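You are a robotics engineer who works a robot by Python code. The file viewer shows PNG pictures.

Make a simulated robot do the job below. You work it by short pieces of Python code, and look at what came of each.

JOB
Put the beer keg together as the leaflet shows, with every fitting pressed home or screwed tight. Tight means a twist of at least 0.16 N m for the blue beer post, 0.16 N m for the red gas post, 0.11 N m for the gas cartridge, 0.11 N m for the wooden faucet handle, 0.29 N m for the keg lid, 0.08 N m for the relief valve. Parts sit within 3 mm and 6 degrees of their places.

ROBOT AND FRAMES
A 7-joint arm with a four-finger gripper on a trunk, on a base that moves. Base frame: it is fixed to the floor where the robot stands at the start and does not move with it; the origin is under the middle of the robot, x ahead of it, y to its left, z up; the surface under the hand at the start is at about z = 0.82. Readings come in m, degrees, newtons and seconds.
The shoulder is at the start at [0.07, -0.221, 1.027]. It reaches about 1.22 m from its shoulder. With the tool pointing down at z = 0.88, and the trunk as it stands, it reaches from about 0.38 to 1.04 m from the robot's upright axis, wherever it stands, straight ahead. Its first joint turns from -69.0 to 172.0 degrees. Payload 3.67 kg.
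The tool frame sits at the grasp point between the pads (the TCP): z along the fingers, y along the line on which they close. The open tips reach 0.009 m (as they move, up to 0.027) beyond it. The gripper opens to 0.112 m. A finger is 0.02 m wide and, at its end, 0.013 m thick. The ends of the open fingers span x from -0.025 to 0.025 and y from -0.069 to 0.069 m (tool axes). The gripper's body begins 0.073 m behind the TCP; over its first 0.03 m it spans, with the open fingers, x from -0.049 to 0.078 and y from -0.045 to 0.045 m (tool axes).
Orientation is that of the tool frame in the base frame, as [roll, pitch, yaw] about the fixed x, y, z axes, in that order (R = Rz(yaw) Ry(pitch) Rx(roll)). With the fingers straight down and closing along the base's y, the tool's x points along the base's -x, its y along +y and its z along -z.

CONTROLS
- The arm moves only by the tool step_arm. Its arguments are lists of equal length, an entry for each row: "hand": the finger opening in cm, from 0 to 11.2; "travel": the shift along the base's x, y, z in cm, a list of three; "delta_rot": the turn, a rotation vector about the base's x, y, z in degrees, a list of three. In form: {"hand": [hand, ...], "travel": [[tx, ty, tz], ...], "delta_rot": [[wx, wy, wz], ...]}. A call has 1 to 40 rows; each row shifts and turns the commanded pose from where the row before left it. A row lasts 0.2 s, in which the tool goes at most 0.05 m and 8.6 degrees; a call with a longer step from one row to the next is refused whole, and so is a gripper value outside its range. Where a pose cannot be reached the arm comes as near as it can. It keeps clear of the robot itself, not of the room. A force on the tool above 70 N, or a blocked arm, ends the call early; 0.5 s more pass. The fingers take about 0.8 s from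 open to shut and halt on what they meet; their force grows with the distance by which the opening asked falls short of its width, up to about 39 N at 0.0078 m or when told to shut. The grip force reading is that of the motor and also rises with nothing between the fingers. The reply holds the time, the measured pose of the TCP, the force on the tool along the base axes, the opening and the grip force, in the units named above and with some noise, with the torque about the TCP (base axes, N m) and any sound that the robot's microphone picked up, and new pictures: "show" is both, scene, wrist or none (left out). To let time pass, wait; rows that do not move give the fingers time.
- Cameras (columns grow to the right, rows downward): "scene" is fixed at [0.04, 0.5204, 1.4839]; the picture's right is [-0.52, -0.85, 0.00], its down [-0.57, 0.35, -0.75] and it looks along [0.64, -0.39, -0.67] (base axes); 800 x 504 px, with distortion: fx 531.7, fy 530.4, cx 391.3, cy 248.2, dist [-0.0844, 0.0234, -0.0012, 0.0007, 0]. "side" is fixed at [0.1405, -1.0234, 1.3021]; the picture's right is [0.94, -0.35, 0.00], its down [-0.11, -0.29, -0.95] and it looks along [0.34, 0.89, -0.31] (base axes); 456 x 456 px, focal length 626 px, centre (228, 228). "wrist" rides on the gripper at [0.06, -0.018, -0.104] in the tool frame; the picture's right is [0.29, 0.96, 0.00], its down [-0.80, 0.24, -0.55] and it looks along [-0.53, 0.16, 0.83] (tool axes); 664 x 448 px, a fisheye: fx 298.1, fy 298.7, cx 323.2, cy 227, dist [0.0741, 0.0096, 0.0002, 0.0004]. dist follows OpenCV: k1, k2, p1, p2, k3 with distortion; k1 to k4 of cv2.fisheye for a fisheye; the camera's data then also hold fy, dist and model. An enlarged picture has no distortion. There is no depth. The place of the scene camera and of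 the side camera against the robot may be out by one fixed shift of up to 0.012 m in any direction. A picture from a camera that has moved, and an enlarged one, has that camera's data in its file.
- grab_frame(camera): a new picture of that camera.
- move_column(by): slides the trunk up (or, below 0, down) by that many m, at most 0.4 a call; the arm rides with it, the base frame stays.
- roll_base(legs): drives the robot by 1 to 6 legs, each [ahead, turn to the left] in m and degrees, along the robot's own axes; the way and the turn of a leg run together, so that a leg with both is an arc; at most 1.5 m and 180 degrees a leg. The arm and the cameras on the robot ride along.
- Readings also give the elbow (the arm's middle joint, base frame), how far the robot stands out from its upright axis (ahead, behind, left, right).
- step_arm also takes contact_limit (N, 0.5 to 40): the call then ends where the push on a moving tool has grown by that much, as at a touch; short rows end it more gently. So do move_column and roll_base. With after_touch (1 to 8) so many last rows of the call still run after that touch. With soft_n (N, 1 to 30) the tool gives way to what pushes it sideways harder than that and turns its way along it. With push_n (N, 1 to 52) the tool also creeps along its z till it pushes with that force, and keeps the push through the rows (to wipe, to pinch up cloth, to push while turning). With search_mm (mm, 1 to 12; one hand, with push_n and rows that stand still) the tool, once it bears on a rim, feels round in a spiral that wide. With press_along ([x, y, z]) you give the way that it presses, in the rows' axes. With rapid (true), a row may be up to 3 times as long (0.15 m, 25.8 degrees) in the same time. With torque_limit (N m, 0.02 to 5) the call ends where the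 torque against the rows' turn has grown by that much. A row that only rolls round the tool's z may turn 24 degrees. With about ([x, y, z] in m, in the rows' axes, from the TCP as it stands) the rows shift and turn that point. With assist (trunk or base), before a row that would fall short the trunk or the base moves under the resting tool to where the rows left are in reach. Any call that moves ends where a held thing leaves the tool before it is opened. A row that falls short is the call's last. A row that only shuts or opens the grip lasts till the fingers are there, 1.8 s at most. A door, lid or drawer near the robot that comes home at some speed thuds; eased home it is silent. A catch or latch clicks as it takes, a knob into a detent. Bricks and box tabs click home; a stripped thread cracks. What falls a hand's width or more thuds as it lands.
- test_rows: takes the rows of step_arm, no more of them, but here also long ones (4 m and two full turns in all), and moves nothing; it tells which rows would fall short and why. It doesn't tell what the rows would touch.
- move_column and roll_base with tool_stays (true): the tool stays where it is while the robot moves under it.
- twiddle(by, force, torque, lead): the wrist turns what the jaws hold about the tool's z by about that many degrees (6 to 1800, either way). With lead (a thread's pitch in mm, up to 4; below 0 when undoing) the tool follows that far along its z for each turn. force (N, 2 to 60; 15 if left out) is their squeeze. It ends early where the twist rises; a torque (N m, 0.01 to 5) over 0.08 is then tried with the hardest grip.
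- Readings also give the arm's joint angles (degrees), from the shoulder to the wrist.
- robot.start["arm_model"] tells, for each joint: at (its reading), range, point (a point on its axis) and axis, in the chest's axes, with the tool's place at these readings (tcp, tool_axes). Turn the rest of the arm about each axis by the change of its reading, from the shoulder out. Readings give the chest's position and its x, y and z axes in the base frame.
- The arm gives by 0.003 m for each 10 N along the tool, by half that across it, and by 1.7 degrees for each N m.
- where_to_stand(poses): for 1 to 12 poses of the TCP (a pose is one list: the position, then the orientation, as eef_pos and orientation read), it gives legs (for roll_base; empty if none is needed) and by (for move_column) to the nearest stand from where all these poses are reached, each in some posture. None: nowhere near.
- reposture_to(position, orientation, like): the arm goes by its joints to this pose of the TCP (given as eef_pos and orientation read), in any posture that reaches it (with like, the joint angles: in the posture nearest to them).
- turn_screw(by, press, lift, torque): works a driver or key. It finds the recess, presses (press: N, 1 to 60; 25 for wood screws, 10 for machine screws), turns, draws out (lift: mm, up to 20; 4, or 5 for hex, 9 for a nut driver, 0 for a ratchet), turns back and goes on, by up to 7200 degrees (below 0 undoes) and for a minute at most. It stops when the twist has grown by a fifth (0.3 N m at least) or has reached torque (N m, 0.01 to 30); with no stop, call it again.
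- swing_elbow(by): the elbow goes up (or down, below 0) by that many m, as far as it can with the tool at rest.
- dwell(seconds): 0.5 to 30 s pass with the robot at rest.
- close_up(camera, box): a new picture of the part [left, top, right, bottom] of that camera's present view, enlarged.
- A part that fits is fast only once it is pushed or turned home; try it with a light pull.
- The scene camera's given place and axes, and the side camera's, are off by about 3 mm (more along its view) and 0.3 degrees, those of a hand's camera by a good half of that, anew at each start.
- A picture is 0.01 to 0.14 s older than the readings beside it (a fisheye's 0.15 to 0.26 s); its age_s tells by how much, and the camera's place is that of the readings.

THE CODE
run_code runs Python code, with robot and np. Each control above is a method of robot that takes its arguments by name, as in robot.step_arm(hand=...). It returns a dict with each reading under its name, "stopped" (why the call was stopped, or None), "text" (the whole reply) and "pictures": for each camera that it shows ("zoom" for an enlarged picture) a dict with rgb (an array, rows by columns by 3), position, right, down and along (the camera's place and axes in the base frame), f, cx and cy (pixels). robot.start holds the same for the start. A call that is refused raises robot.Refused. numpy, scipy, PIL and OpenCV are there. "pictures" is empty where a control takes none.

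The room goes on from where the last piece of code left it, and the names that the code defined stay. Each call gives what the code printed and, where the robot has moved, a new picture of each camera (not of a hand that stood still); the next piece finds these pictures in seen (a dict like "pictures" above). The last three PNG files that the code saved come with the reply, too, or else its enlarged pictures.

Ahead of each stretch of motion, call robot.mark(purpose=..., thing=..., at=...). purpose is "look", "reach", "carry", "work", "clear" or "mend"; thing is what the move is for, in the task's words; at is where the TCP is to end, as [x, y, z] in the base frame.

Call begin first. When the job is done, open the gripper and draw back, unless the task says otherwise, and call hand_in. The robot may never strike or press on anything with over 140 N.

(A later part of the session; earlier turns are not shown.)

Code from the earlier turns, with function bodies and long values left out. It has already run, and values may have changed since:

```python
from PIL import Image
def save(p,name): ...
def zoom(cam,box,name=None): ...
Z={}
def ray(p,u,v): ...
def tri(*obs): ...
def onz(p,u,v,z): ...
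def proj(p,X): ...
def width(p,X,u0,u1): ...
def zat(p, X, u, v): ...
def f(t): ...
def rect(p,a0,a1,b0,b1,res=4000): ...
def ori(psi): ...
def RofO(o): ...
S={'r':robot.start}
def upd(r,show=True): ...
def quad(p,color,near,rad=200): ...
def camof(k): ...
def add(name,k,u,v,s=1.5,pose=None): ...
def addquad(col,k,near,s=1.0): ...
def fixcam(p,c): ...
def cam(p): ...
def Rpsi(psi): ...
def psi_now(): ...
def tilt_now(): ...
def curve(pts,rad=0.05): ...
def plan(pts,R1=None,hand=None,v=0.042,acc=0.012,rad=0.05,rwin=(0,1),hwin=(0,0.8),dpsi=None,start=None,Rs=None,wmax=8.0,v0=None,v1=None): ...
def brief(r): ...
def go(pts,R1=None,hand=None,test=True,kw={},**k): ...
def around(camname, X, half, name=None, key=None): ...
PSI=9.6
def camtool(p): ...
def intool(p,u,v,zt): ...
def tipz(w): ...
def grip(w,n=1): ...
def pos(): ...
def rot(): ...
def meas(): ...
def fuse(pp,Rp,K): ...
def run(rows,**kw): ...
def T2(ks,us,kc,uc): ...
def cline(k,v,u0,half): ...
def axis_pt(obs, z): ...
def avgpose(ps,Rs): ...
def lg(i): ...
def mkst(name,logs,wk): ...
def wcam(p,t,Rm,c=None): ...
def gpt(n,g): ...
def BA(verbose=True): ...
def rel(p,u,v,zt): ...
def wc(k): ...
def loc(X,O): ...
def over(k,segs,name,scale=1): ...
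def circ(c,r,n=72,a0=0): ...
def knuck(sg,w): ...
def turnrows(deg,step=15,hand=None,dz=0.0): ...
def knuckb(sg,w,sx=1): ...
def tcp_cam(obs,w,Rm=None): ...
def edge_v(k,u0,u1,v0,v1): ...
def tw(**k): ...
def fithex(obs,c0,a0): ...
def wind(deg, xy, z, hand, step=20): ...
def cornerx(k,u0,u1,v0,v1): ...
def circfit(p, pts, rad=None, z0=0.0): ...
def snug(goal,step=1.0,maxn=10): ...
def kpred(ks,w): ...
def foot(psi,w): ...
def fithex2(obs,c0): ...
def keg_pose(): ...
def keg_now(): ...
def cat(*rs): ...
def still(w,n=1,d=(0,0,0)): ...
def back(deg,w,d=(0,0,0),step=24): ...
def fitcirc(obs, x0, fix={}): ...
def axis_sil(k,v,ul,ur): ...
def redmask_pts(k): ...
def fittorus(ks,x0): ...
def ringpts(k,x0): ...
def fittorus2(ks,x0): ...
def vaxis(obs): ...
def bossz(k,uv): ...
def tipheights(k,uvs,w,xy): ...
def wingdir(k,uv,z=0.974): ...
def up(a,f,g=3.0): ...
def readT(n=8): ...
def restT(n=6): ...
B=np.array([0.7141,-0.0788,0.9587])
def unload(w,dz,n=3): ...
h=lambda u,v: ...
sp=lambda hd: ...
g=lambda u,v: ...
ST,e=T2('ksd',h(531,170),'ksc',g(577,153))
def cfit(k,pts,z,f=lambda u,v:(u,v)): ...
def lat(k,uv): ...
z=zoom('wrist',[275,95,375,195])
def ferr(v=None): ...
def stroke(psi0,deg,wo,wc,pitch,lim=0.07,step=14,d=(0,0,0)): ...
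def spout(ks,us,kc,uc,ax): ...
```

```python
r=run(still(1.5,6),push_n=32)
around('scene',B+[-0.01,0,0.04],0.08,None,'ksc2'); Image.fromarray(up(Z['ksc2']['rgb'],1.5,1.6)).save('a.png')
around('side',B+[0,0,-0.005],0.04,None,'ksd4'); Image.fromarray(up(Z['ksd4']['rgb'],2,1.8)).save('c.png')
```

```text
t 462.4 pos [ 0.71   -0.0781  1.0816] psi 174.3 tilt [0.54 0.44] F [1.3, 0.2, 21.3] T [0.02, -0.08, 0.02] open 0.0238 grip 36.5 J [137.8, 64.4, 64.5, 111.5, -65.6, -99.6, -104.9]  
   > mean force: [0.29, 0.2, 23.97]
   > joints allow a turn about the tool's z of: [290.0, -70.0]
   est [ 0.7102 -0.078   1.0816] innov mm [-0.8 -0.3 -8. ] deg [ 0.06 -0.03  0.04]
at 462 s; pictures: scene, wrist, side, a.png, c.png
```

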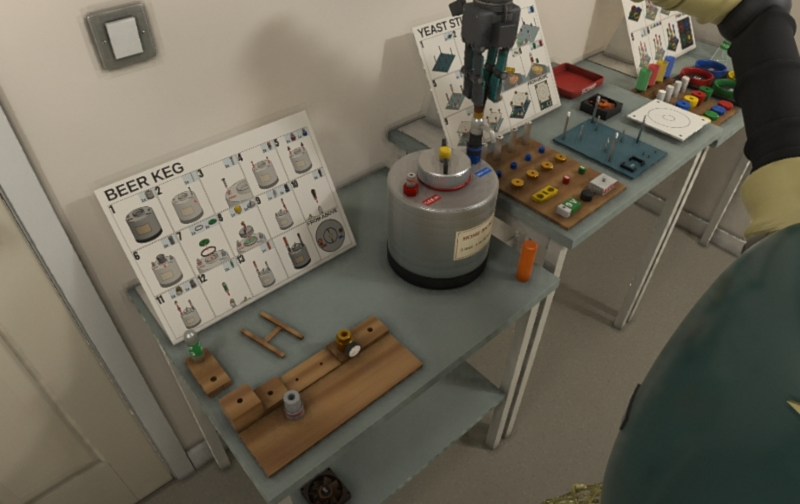

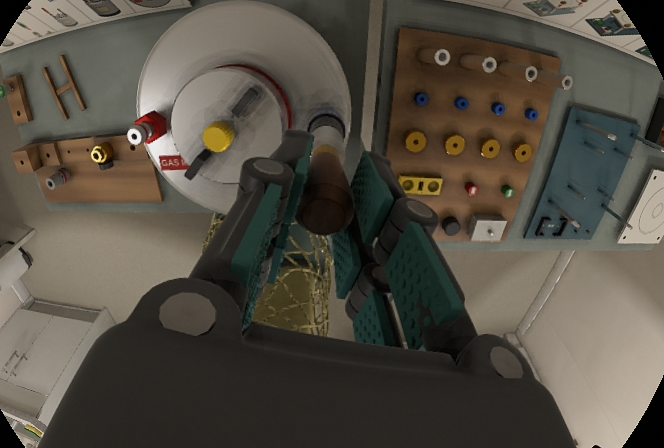

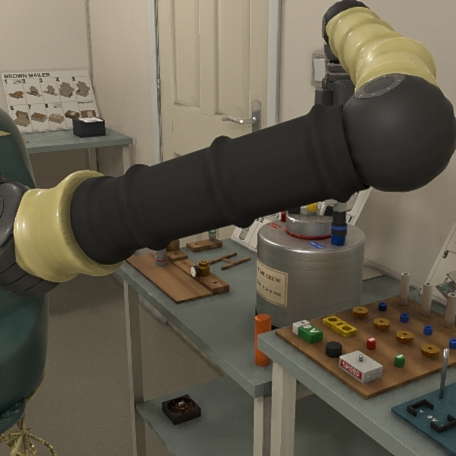

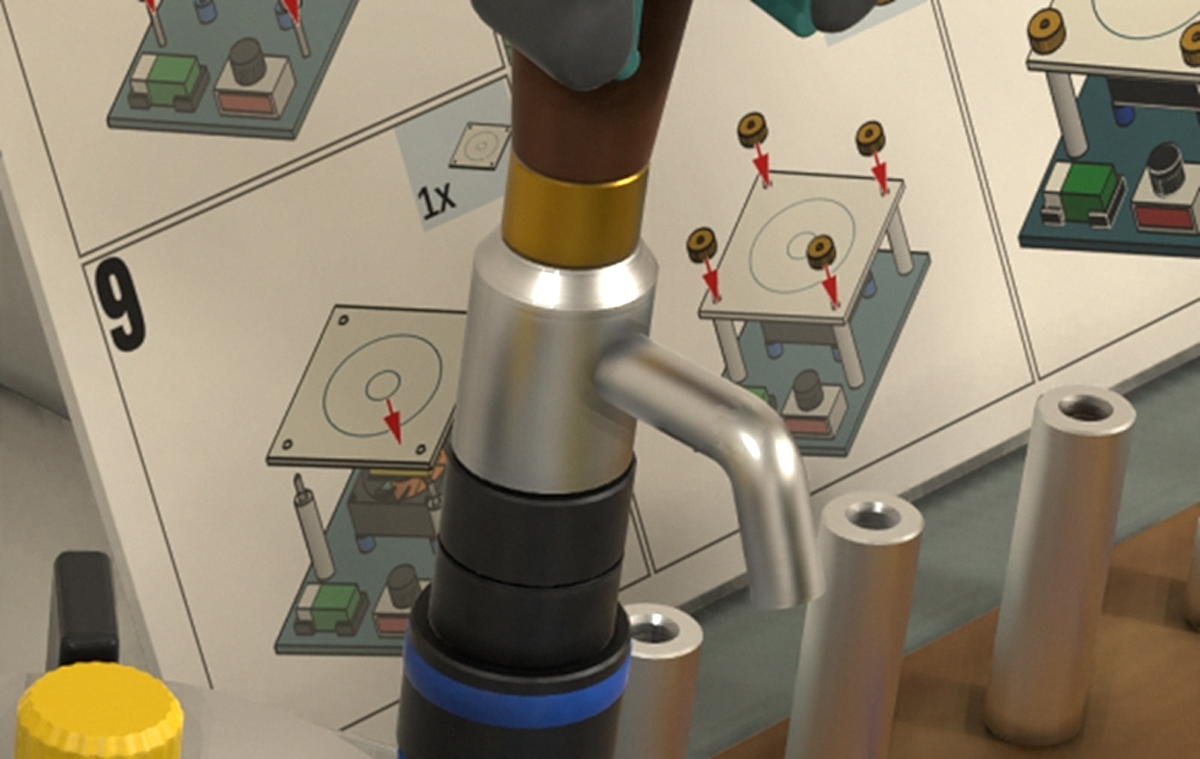

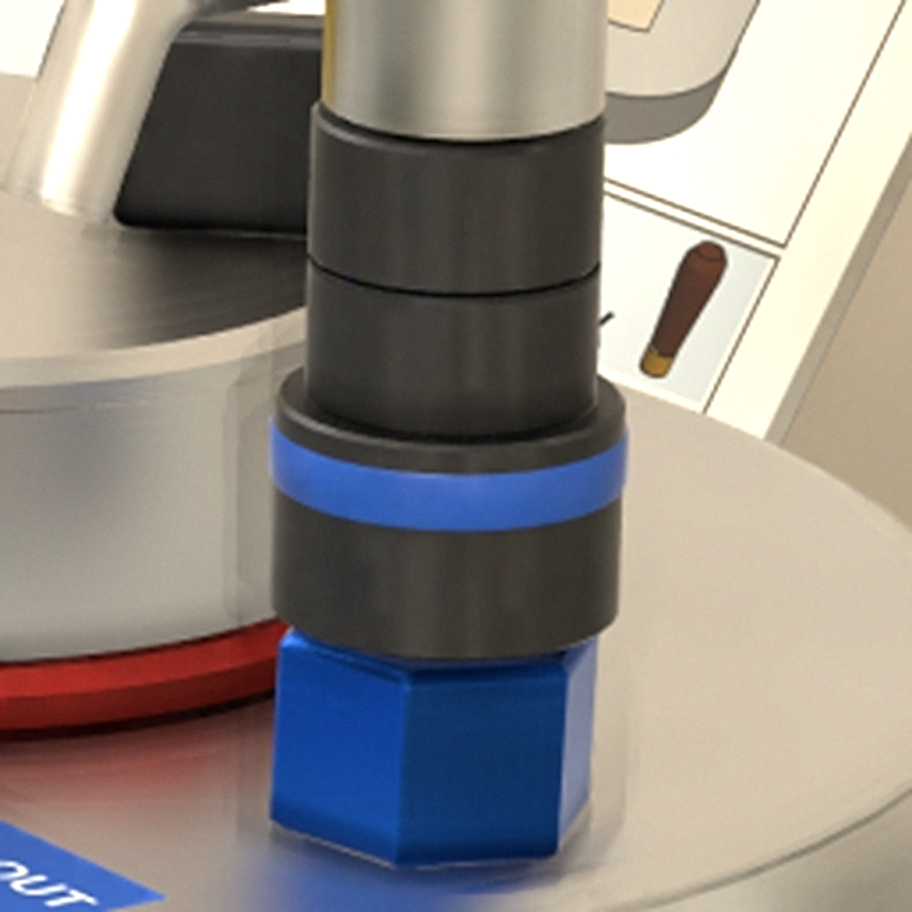

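```python
r=run(cat(still(1.5,3,(0.0008,-0.0004,0.0095)),still(1.5,2,(0,0,0.003)),still(1.5,2)))
S['p'],S['R']=meas()
around('scene',B+[-0.01,0,0.04],0.08,None,'ksc2'); Image.fromarray(up(Z['ksc2']['rgb'],1.5,1.6)).save('a.png')
around('side',B+[0,0,-0.005],0.04,None,'ksd4'); Image.fromarray(up(Z['ksd4']['rgb'],2,1.8)).save('c.png')
```

```text
t 463.8 pos [ 0.7119 -0.0791  1.0825] psi 174.3 tilt [0.39 0.38] F [-0.7, 1.2, -0.1] T [0.11, 0.08, -0.01] open 0.0238 grip 36.0 J [138.1, 64.2, 64.2, 111.0, -65.1, -99.8, -105.2]  
   > mean force: [-0.8, 0.79, -0.15]
   > joints allow a turn about the tool's z of: [290.0, -70.0]
   est [ 0.7112 -0.0786  1.0825] innov mm [  0.9  -0.7 -11.6] deg [-0.23  0.62  0.01]
at 464 s; pictures: scene, wrist, side, a.png, c.png
```

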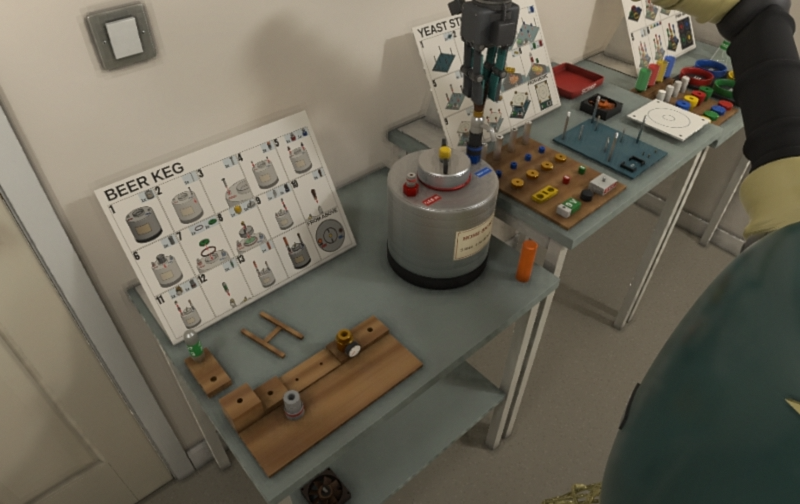

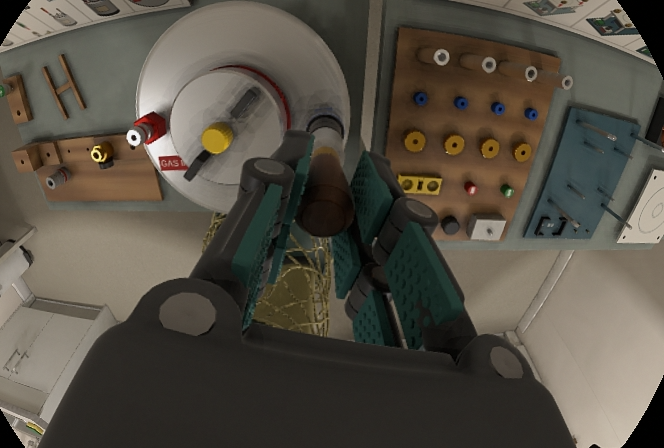

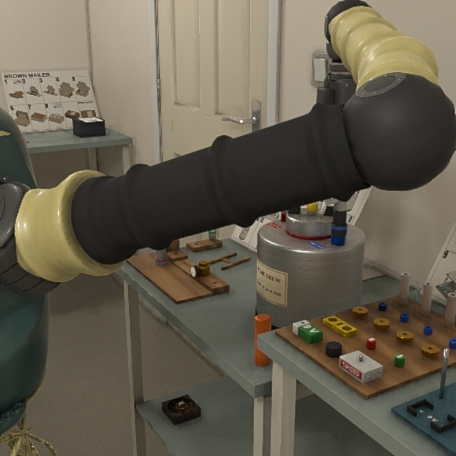

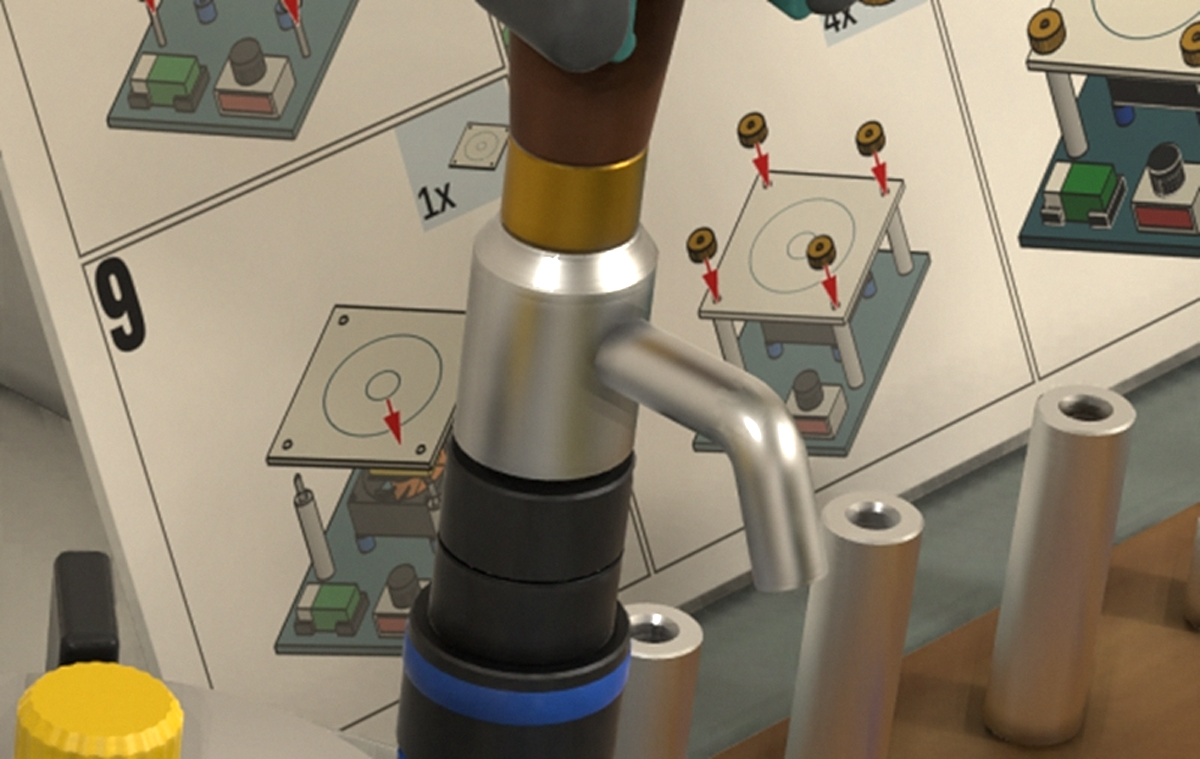

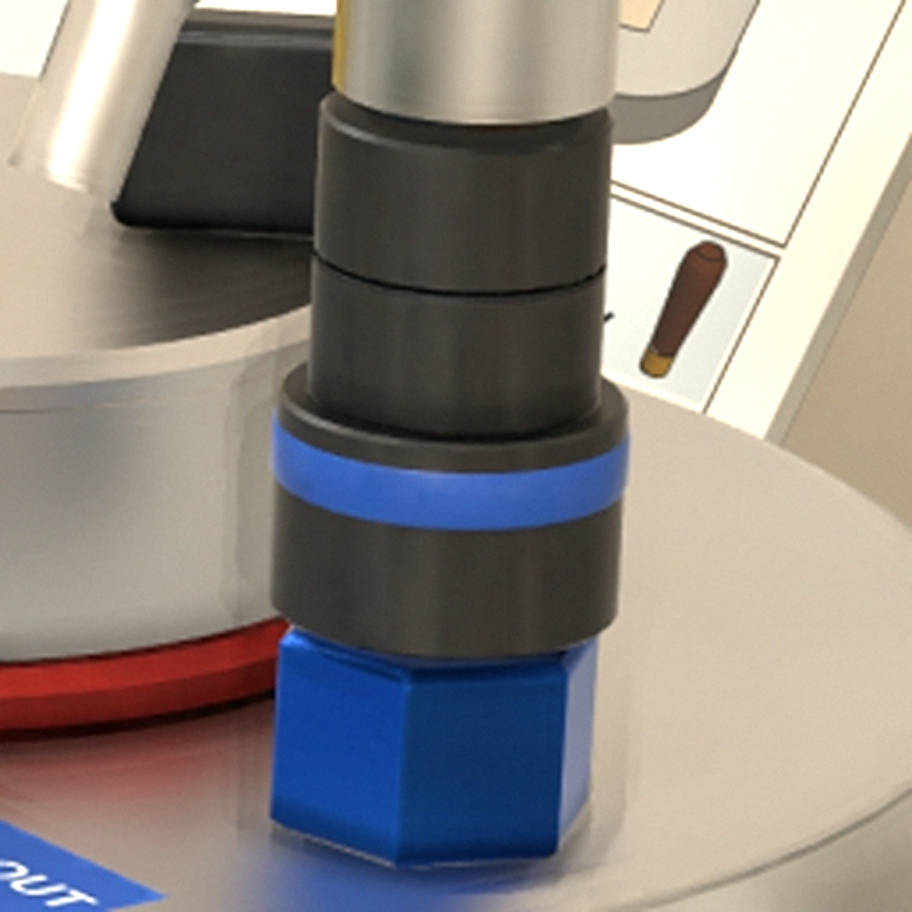

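```python
R1=Rpsi(psi_now()); rest=(R1*rot().inv()).as_rotvec(degrees=True); print(rest)
a=still(1.5,3,(0.0002,0.0002,0.0085))
r=run(a)
r=run(still(1.5,3,(0,0,-0.0095)),contact_limit=6)
r=run(still(1.5,5),push_n=20)
around('scene',B+[-0.01,0,0.04],0.08,None,'ksc2'); Image.fromarray(up(Z['ksc2']['rgb'],1.5,1.6)).save('a.png')
```

```text
[-0.2089 -0.0796  0.0002]
t 464.9 pos [ 0.7132 -0.0776  1.0901] psi 174.3 tilt [-0.01  0.2 ] F [0.1, 0.0, 0.6] T [0.03, -0.02, 0.03] open 0.0238 grip 35.8 J [138.6, 63.8, 64.3, 110.4, -64.8, -100.4, -105.3]  
   > joints allow a turn about the tool's z of: [290.0, -70.0]
   est [ 0.7124 -0.0786  1.0908] innov mm [ 1.1  1.3 -0.9] deg [-0.03 -0.3  -0.  ]
t 465.8 pos [ 0.7143 -0.0787  1.0829] psi 174.4 tilt [0.   0.23] F [-1.0, 0.9, 0.2] T [0.13, 0.1, -0.01] open 0.0238 grip 36.2 J [138.2, 64.2, 63.9, 110.9, -65.1, -99.7, -105.3]  
   > joints allow a turn about the tool's z of: [290.0, -70.0]
   est [ 0.7129 -0.0786  1.0817] innov mm [ 1.9 -0.1  1.6] deg [ 0.1  -0.03  0.2 ]
t 467.2 pos [ 0.7115 -0.079   1.0809] psi 174.3 tilt [0.35 0.33] F [-1.3, -0.4, 18.4] T [-0.03, -0.01, -0.01] open 0.0238 grip 36.2 J [138.3, 64.2, 63.7, 111.1, -65.4, -99.4, -105.2]  
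   > mean force: [0.31, -0.09, 16.36]
   > joints allow a turn about the tool's z of: [290.0, -70.0]
   est [ 0.7118 -0.0789  1.0811] innov mm [-1.4 -0.4 -0.8] deg [ 0.13 -0.43 -0.05]
at 467 s; pictures: scene, wrist, side, a.png
```

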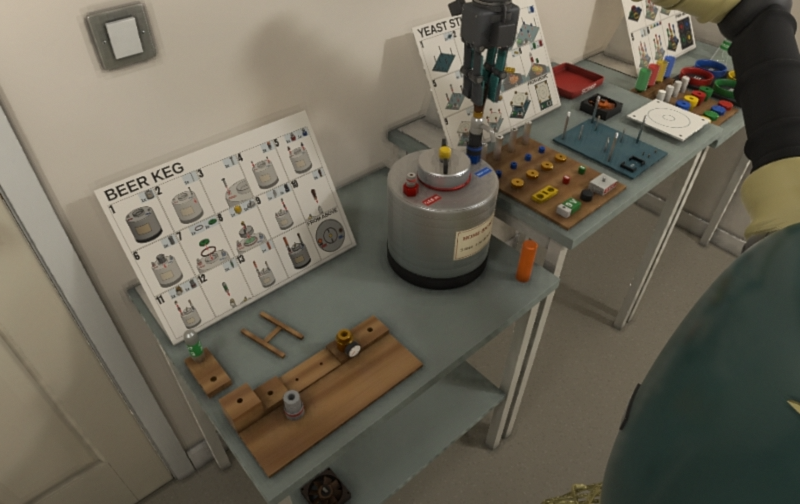

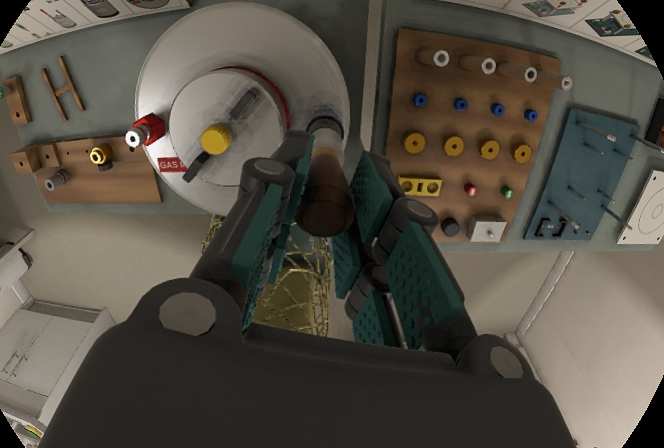

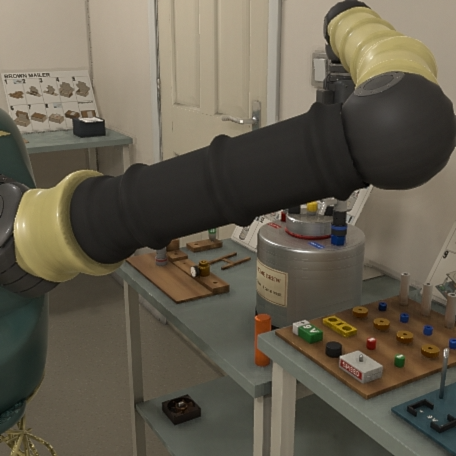

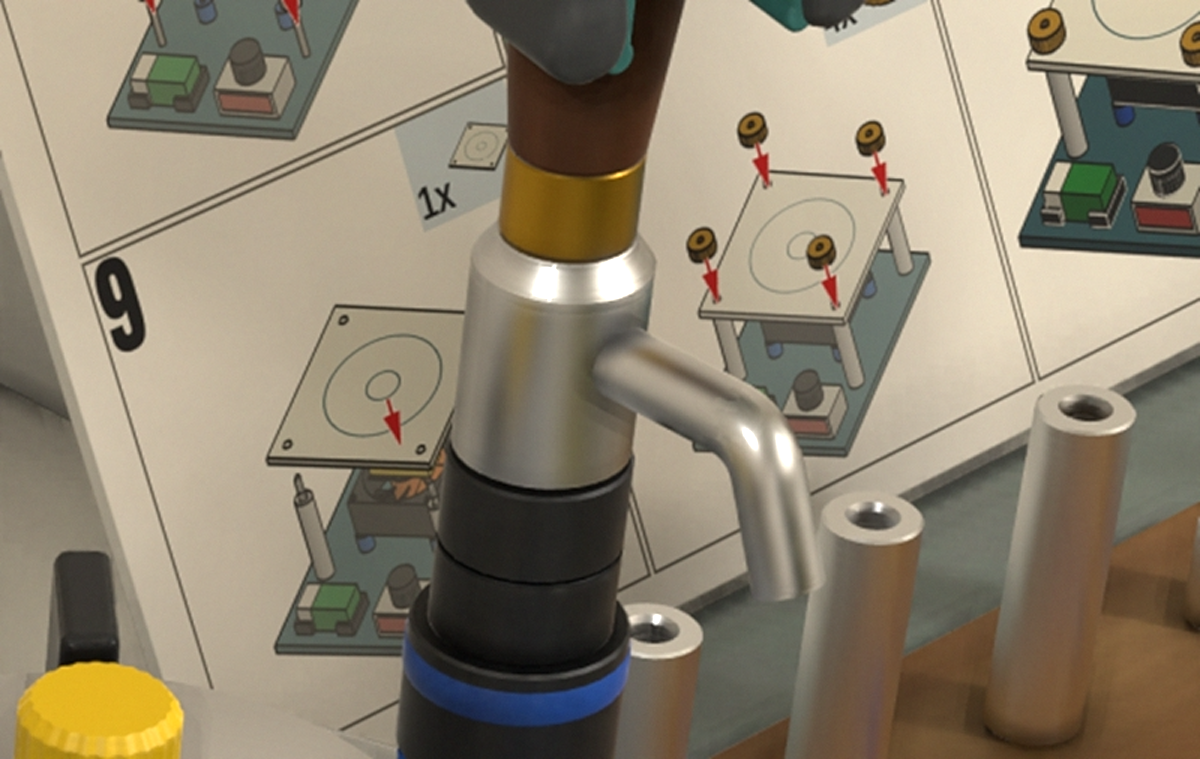

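```python
r=run(cat(still(1.5,2,(0.0003,0,0.0075)),still(3.2,1))); S['p'],S['R']=meas(); p=pos()
rows=cat(still(3.2,2,(0.7124-p[0],-0.0785-p[1],1.117-p[2])),still(0.4,1))
r=run(rows)
r=run(still(0.4,3,(0,0,-0.012)),contact_limit=4)
r=run(still(0.4,7),push_n=33)
around('scene',B+[-0.01,0,0.07],0.12,None,'ksc2'); Image.fromarray(up(Z['ksc2']['rgb'],1.5,1.6)).save('a.png')
```

```text
t 468.2 pos [ 0.7135 -0.0789  1.0807] psi 174.3 tilt [0.35 0.32] F [-0.9, 0.2, -0.7] T [0.0, -0.03, -0.02] open 0.0314 grip 0.1 J [138.4, 64.2, 63.5, 111.0, -65.3, -99.5, -105.4]  
   > joints allow a turn about the tool's z of: [290.0, -70.0]
   est [ 0.7124 -0.0789  1.0807] innov mm [ 1.4  0.  -7.9] deg [-0.06  0.02 -0.01]
t 469.4 pos [ 0.7122 -0.0801  1.116 ] psi 174.3 tilt [0.24 0.18] F [0.2, -0.7, -0.7] T [0.01, 0.0, -0.04] open 0.0029 grip 0.5 J [140.5, 62.6, 64.1, 108.7, -63.1, -102.0, -105.8]  
   > joints allow a turn about the tool's z of: [290.0, -70.0]
   est [ 0.7124 -0.0789  1.1168] innov mm [-0.2 -1.6 -1. ] deg [-0.37  0.34 -0.1 ]
t 470.6 pos [ 0.7108 -0.0787  1.1072] psi 174.2 tilt [ 0.04 -0.04] F [-0.4, 0.0, 1.8] T [0.0, -0.01, -0.02] open 0.0028 grip 0.0 J [140.4, 62.8, 63.6, 109.3, -63.4, -101.4, -105.7] STOP stopped in row 3: the force on the tool changed by as much as was asked; the commanded pose now lies on the row's line, as far along as the tool got
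   > joints allow a turn about the tool's z of: [290.0, -70.0]
   > stopped in row 3: the force on the tool changed by as much as was asked; the commanded pose now lies on the row's line, as far along as the tool got
   est [ 0.7111 -0.0787  1.1072] innov mm [-1.6  0.2  2.4] deg [-0.28  0.25 -0.08]
t 472.3 pos [ 0.7094 -0.0789  1.1072] psi 174.4 tilt [0.33 0.04] F [1.6, -1.1, 35.5] T [-0.27, -0.18, 0.04] open 0.0 grip 0.0 J [140.4, 63.0, 63.4, 109.5, -63.8, -100.9, -105.6]  
   > mean force: [0.79, -1.22, 25.32]
   > joints allow a turn about the tool's z of: [290.0, -70.0]
   est [ 0.7097 -0.0789  1.1072] innov mm [-1.7 -0.2  0. ] deg [ 0.1  -0.37  0.19]
at 472 s; pictures: scene, wrist, side, a.png
```

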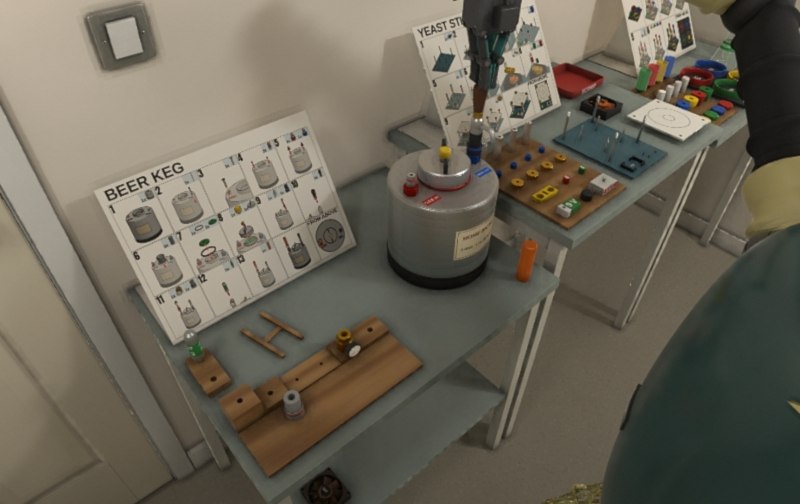

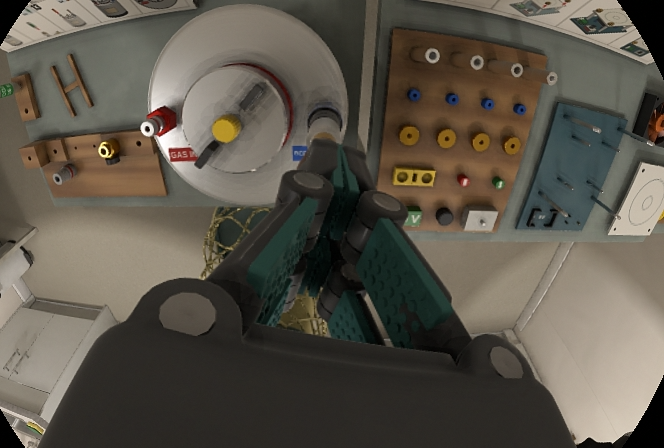

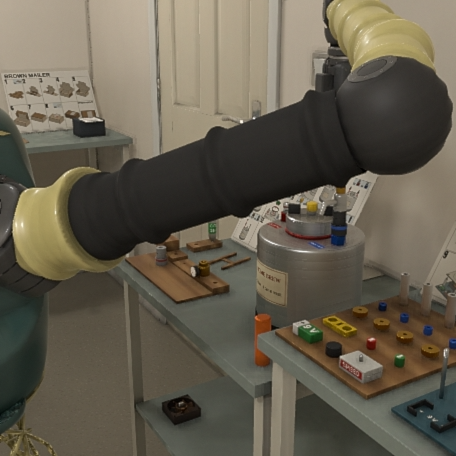

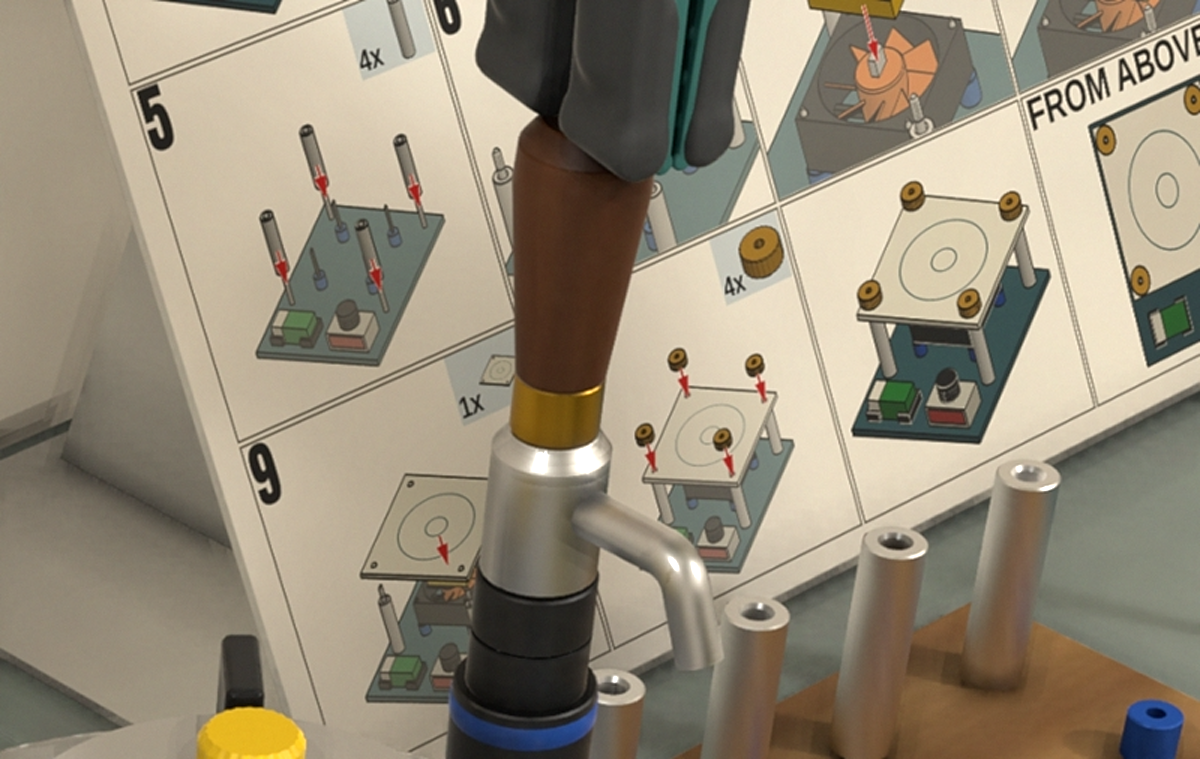

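```python
robot.mark(purpose='mend',thing='faucet',at=[0.7122,-0.0785,1.021])
r=run(cat(still(0.4,3,(0.001,0,0.0195)),still(3.8,1))); S['p'],S['R']=meas(); p=pos()
r=go([(0.7126,-0.0786,p[2]-0.012),(0.7122,-0.0786,1.021)],Rpsi(PSI+180),3.6,rad=0.01,rwin=(0,0.5),v=0.02,kw=dict(contact_limit=6))
around('scene',B+[-0.01,0,0.07],0.12,None,'ksc2'); Image.fromarray(up(Z['ksc2']['rgb'],1.5,1.6)).save('a.png')
around('side',B+[-0.01,0,0.035],0.055,None,'ksd2'); Image.fromarray(up(Z['ksd2']['rgb'],2,1.6)).save('b.png')
```

```text
t 473.7 pos [ 0.7122 -0.0786  1.1114] psi 174.3 tilt [0.28 0.08] F [-0.1, -0.3, -0.7] T [0.02, -0.03, 0.01] open 0.0375 grip 0.1 J [140.9, 62.6, 63.2, 108.8, -63.1, -101.1, -105.9]  
   > joints allow a turn about the tool's z of: [290.0, -70.0]
   est [ 0.7111 -0.0788  1.1114] innov mm [  1.5   0.3 -15.3] deg [ 0.15  0.22 -0.06]
t 477.6 pos [ 0.7113 -0.0794  1.0215] psi -170.5 tilt [-0.03  0.05] F [0.2, -0.2, 0.2] T [0.02, -0.02, 0.0] open 0.0362 grip 0.0 J [135.3, 65.9, 61.5, 114.4, -68.4, -95.3, -119.4]  
   > joints allow a turn about the tool's z of: [360.0, -50.0]
   est [ 0.712  -0.0788  1.0211] innov mm [-0.9 -0.8  0.5] deg [ 0.18  0.13 -0.4 ]
   rows 6 err mm [-0.2 -0.2  0.1]
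at 478 s; pictures: scene, wrist, side, a.png, b.png
```

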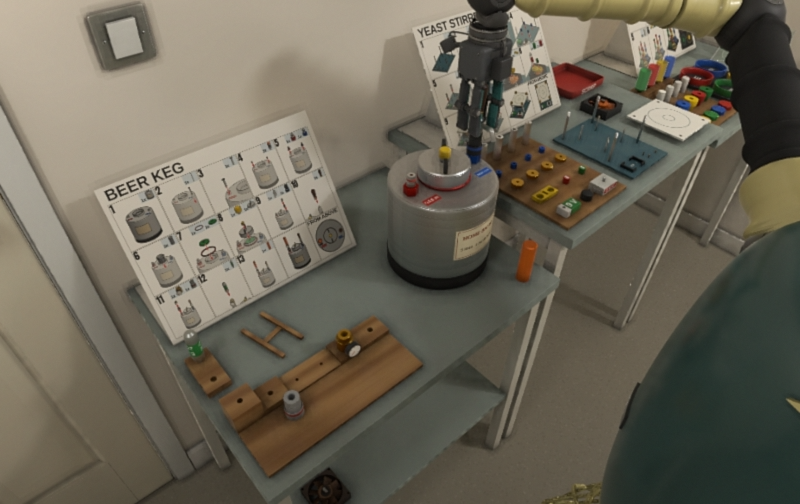

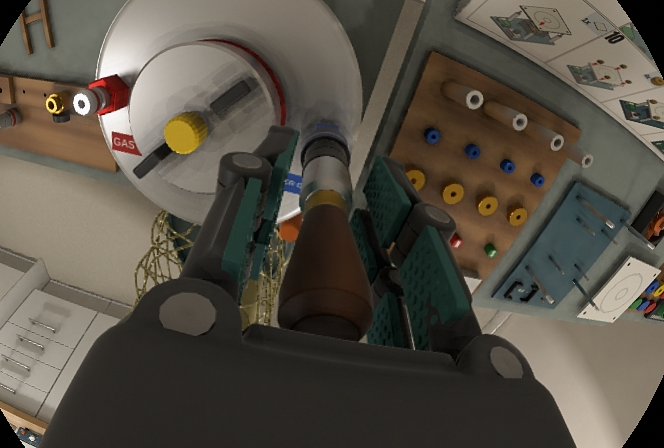

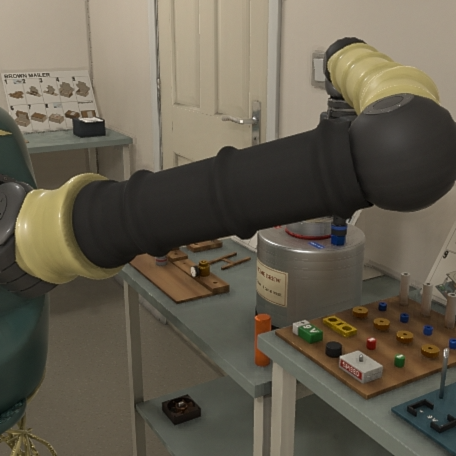

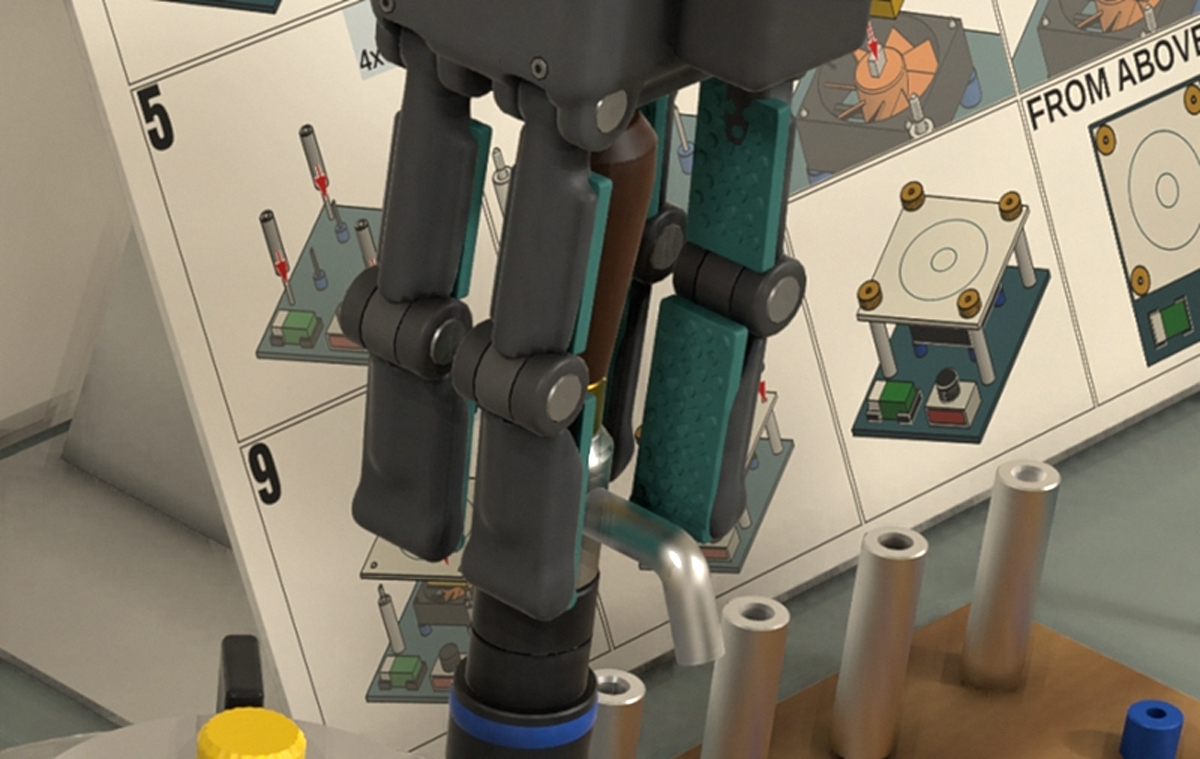

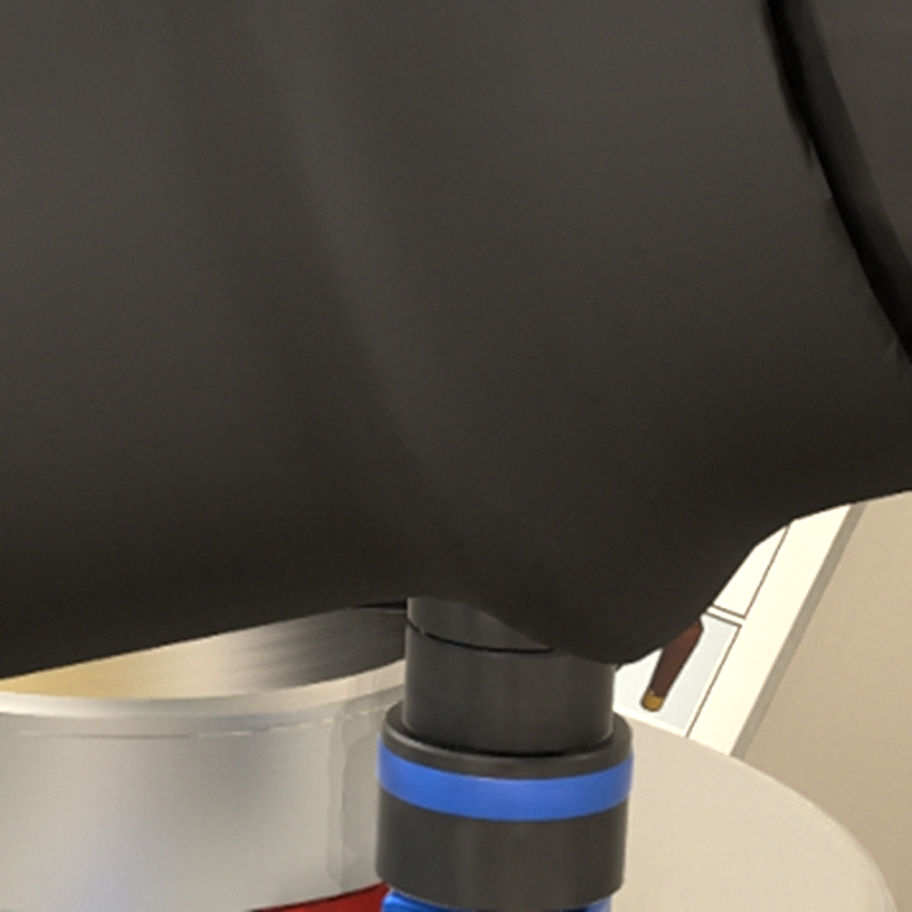

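```python
r=run(cat(still(3.6,1,(0.0004,0,0)),still(1.3,1)))
r=run(still(1.3,7),push_n=28)
```

```text
t 478.3 pos [ 0.7137 -0.0796  1.0223] psi -170.6 tilt [ 0.04 -0.03] F [-0.1, -0.7, -0.2] T [-0.09, 0.0, 0.0] open 0.0212 grip 28.4 J [135.4, 65.8, 61.4, 114.5, -68.9, -95.4, -119.3]  
   > joints allow a turn about the tool's z of: [360.0, -50.0]
   > heard: snap
   est [ 0.7127 -0.079   1.0214] innov mm [ 1.3 -0.8  1.2] deg [-0.31 -0.28 -0.3 ]
t 479.9 pos [ 0.7135 -0.0788  1.02  ] psi -170.6 tilt [0.24 0.03] F [1.0, -4.0, 26.7] T [-0.22, -0.02, 0.02] open 0.0212 grip 38.3 J [135.3, 65.8, 61.2, 114.4, -68.9, -95.1, -119.5]  
   > mean force: [1.66, -2.61, 22.03]
   > joints allow a turn about the tool's z of: [360.0, -50.0]
   est [ 0.7133 -0.0788  1.0203] innov mm [ 0.8  0.2 -1.4] deg [ 0.08 -0.26 -0.02]
at 480 s; pictures: scene, wrist, side
```

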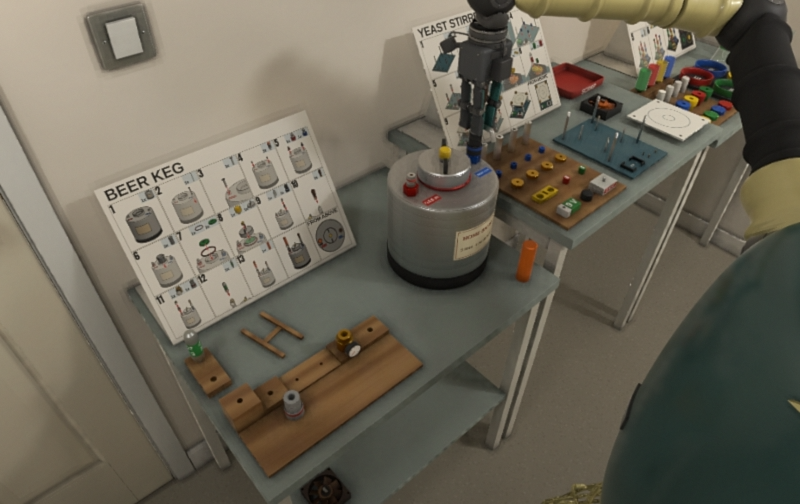

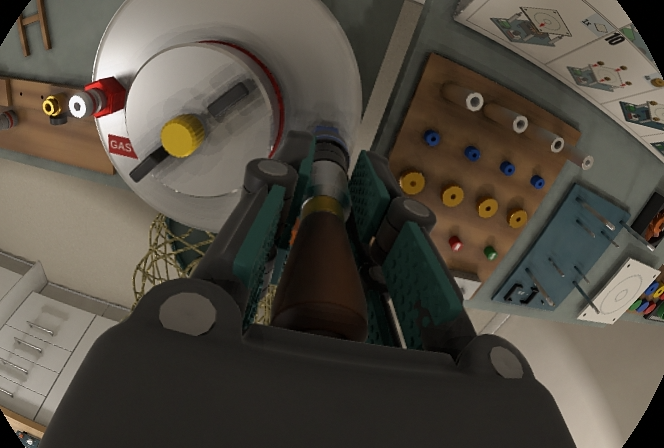

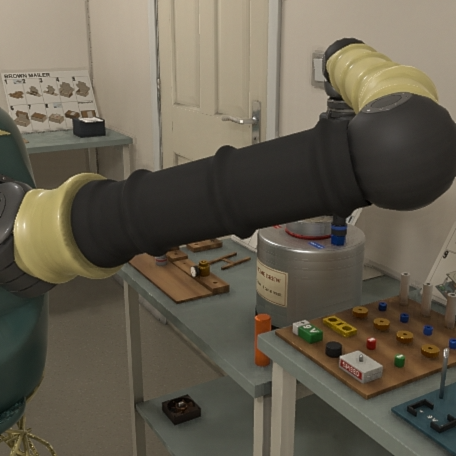

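```python
r=unload(1.3,0.0132)
assert r['wrist_force'][2]<-1.0 and r['eef_pos'][2]<1.0225
r=run(still(3.6,1)); S['p'],S['R']=meas(); p=pos()
robot.mark(purpose='reach',thing='wooden faucet handle',at=[0.7125,-0.0788,1.088])
r=go([(0.7128,-0.0788,1.088)],Rpsi(PSI+180),3.3)
around('scene',B+[-0.01,0,0.04],0.08,None,'ksc2'); Image.fromarray(up(Z['ksc2']['rgb'],1.5,1.6)).save('a.png')
z=zoom('wrist',[265,110,385,230]); Z['wz']=z; Image.fromarray(up(z['rgb'],1.5,1.6)).save('b.png')
```

```text
t 481.0 pos [ 0.7139 -0.0791  1.0201] psi -170.7 tilt [-0.02  0.1 ] F [-2.2, 2.2, 0.1] T [0.11, 0.11, 0.04] open 0.0212 grip 38.3 J [135.7, 65.9, 60.9, 114.5, -68.6, -95.0, -119.6]  
   > mean force: [-1.35, 1.27, 0.02]
   > joints allow a turn about the tool's z of: [360.0, -50.0]
Traceback (most recent call last):
  File "code174", line 3, in <module>
    assert r['wrist_force'][2]<-1.0 and r['eef_pos'][2]<1.0225
           ^^^^^^^^^^^^^^^^^^^^^^^^^^^^^^^^^^^^^^^^^^^^^^^^^^^
AssertionError
at 481 s; pictures: scene, wrist, side
```

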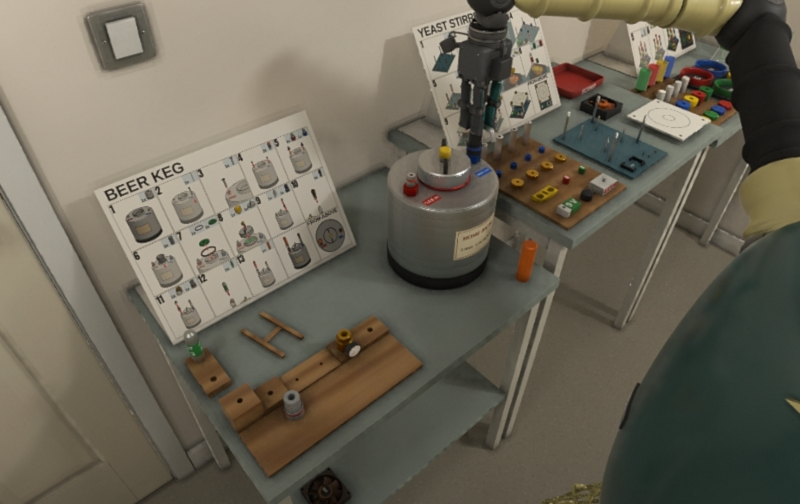

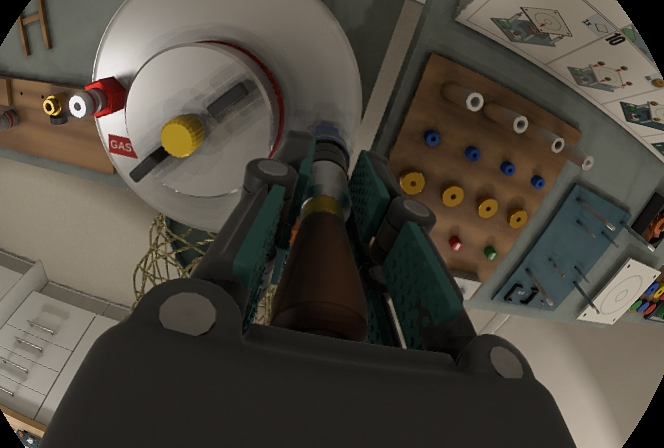

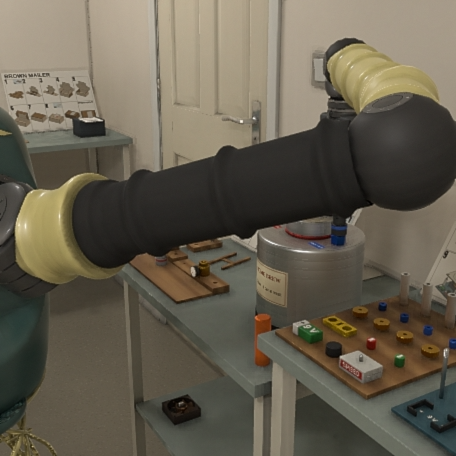

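```python
r=run(still(3.6,1)); S['p'],S['R']=meas(); p=pos()
robot.mark(purpose='reach',thing='wooden faucet handle',at=[0.7125,-0.0788,1.088])
r=go([(0.7128,-0.0788,1.088)],Rpsi(PSI+180),3.3)
around('scene',B+[-0.01,0,0.04],0.08,None,'ksc2'); Image.fromarray(up(Z['ksc2']['rgb'],1.5,1.6)).save('a.png')
z=zoom('wrist',[265,110,385,230]); Z['wz']=z; Image.fromarray(up(z['rgb'],1.5,1.6)).save('b.png')
```

```text
t 481.6 pos [ 0.7132 -0.0798  1.0211] psi -170.7 tilt [-0.02  0.12] F [-0.3, -0.5, -0.3] T [-0.03, 0.0, -0.01] open 0.0355 grip 0.0 J [135.7, 65.9, 61.0, 114.3, -68.6, -95.1, -119.7]  
   > mean force: [-0.44, 0.35, -1.12]
   > joints allow a turn about the tool's z of: [360.0, -50.0]
   est [ 0.7135 -0.0792  1.0204] innov mm [-0.4 -0.8  0.9] deg [ 0.1   0.02 -0.  ]
t 482.9 pos [ 0.7124 -0.078   1.0871] psi -170.4 tilt [-0.1  -0.02] F [-0.1, -0.6, -0.3] T [0.03, -0.02, -0.01] open 0.0331 grip 0.1 J [138.7, 63.6, 63.5, 110.4, -64.5, -100.2, -120.8]  
   > joints allow a turn about the tool's z of: [310.0, -50.0]
   est [ 0.7127 -0.0786  1.0878] innov mm [-0.4  0.8 -0.9] deg [-0.07  0.39  0.2 ]
   rows 4 err mm [-0.1  0.2 -0.2]
at 483 s; pictures: scene, wrist, side, a.png, b.png
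```

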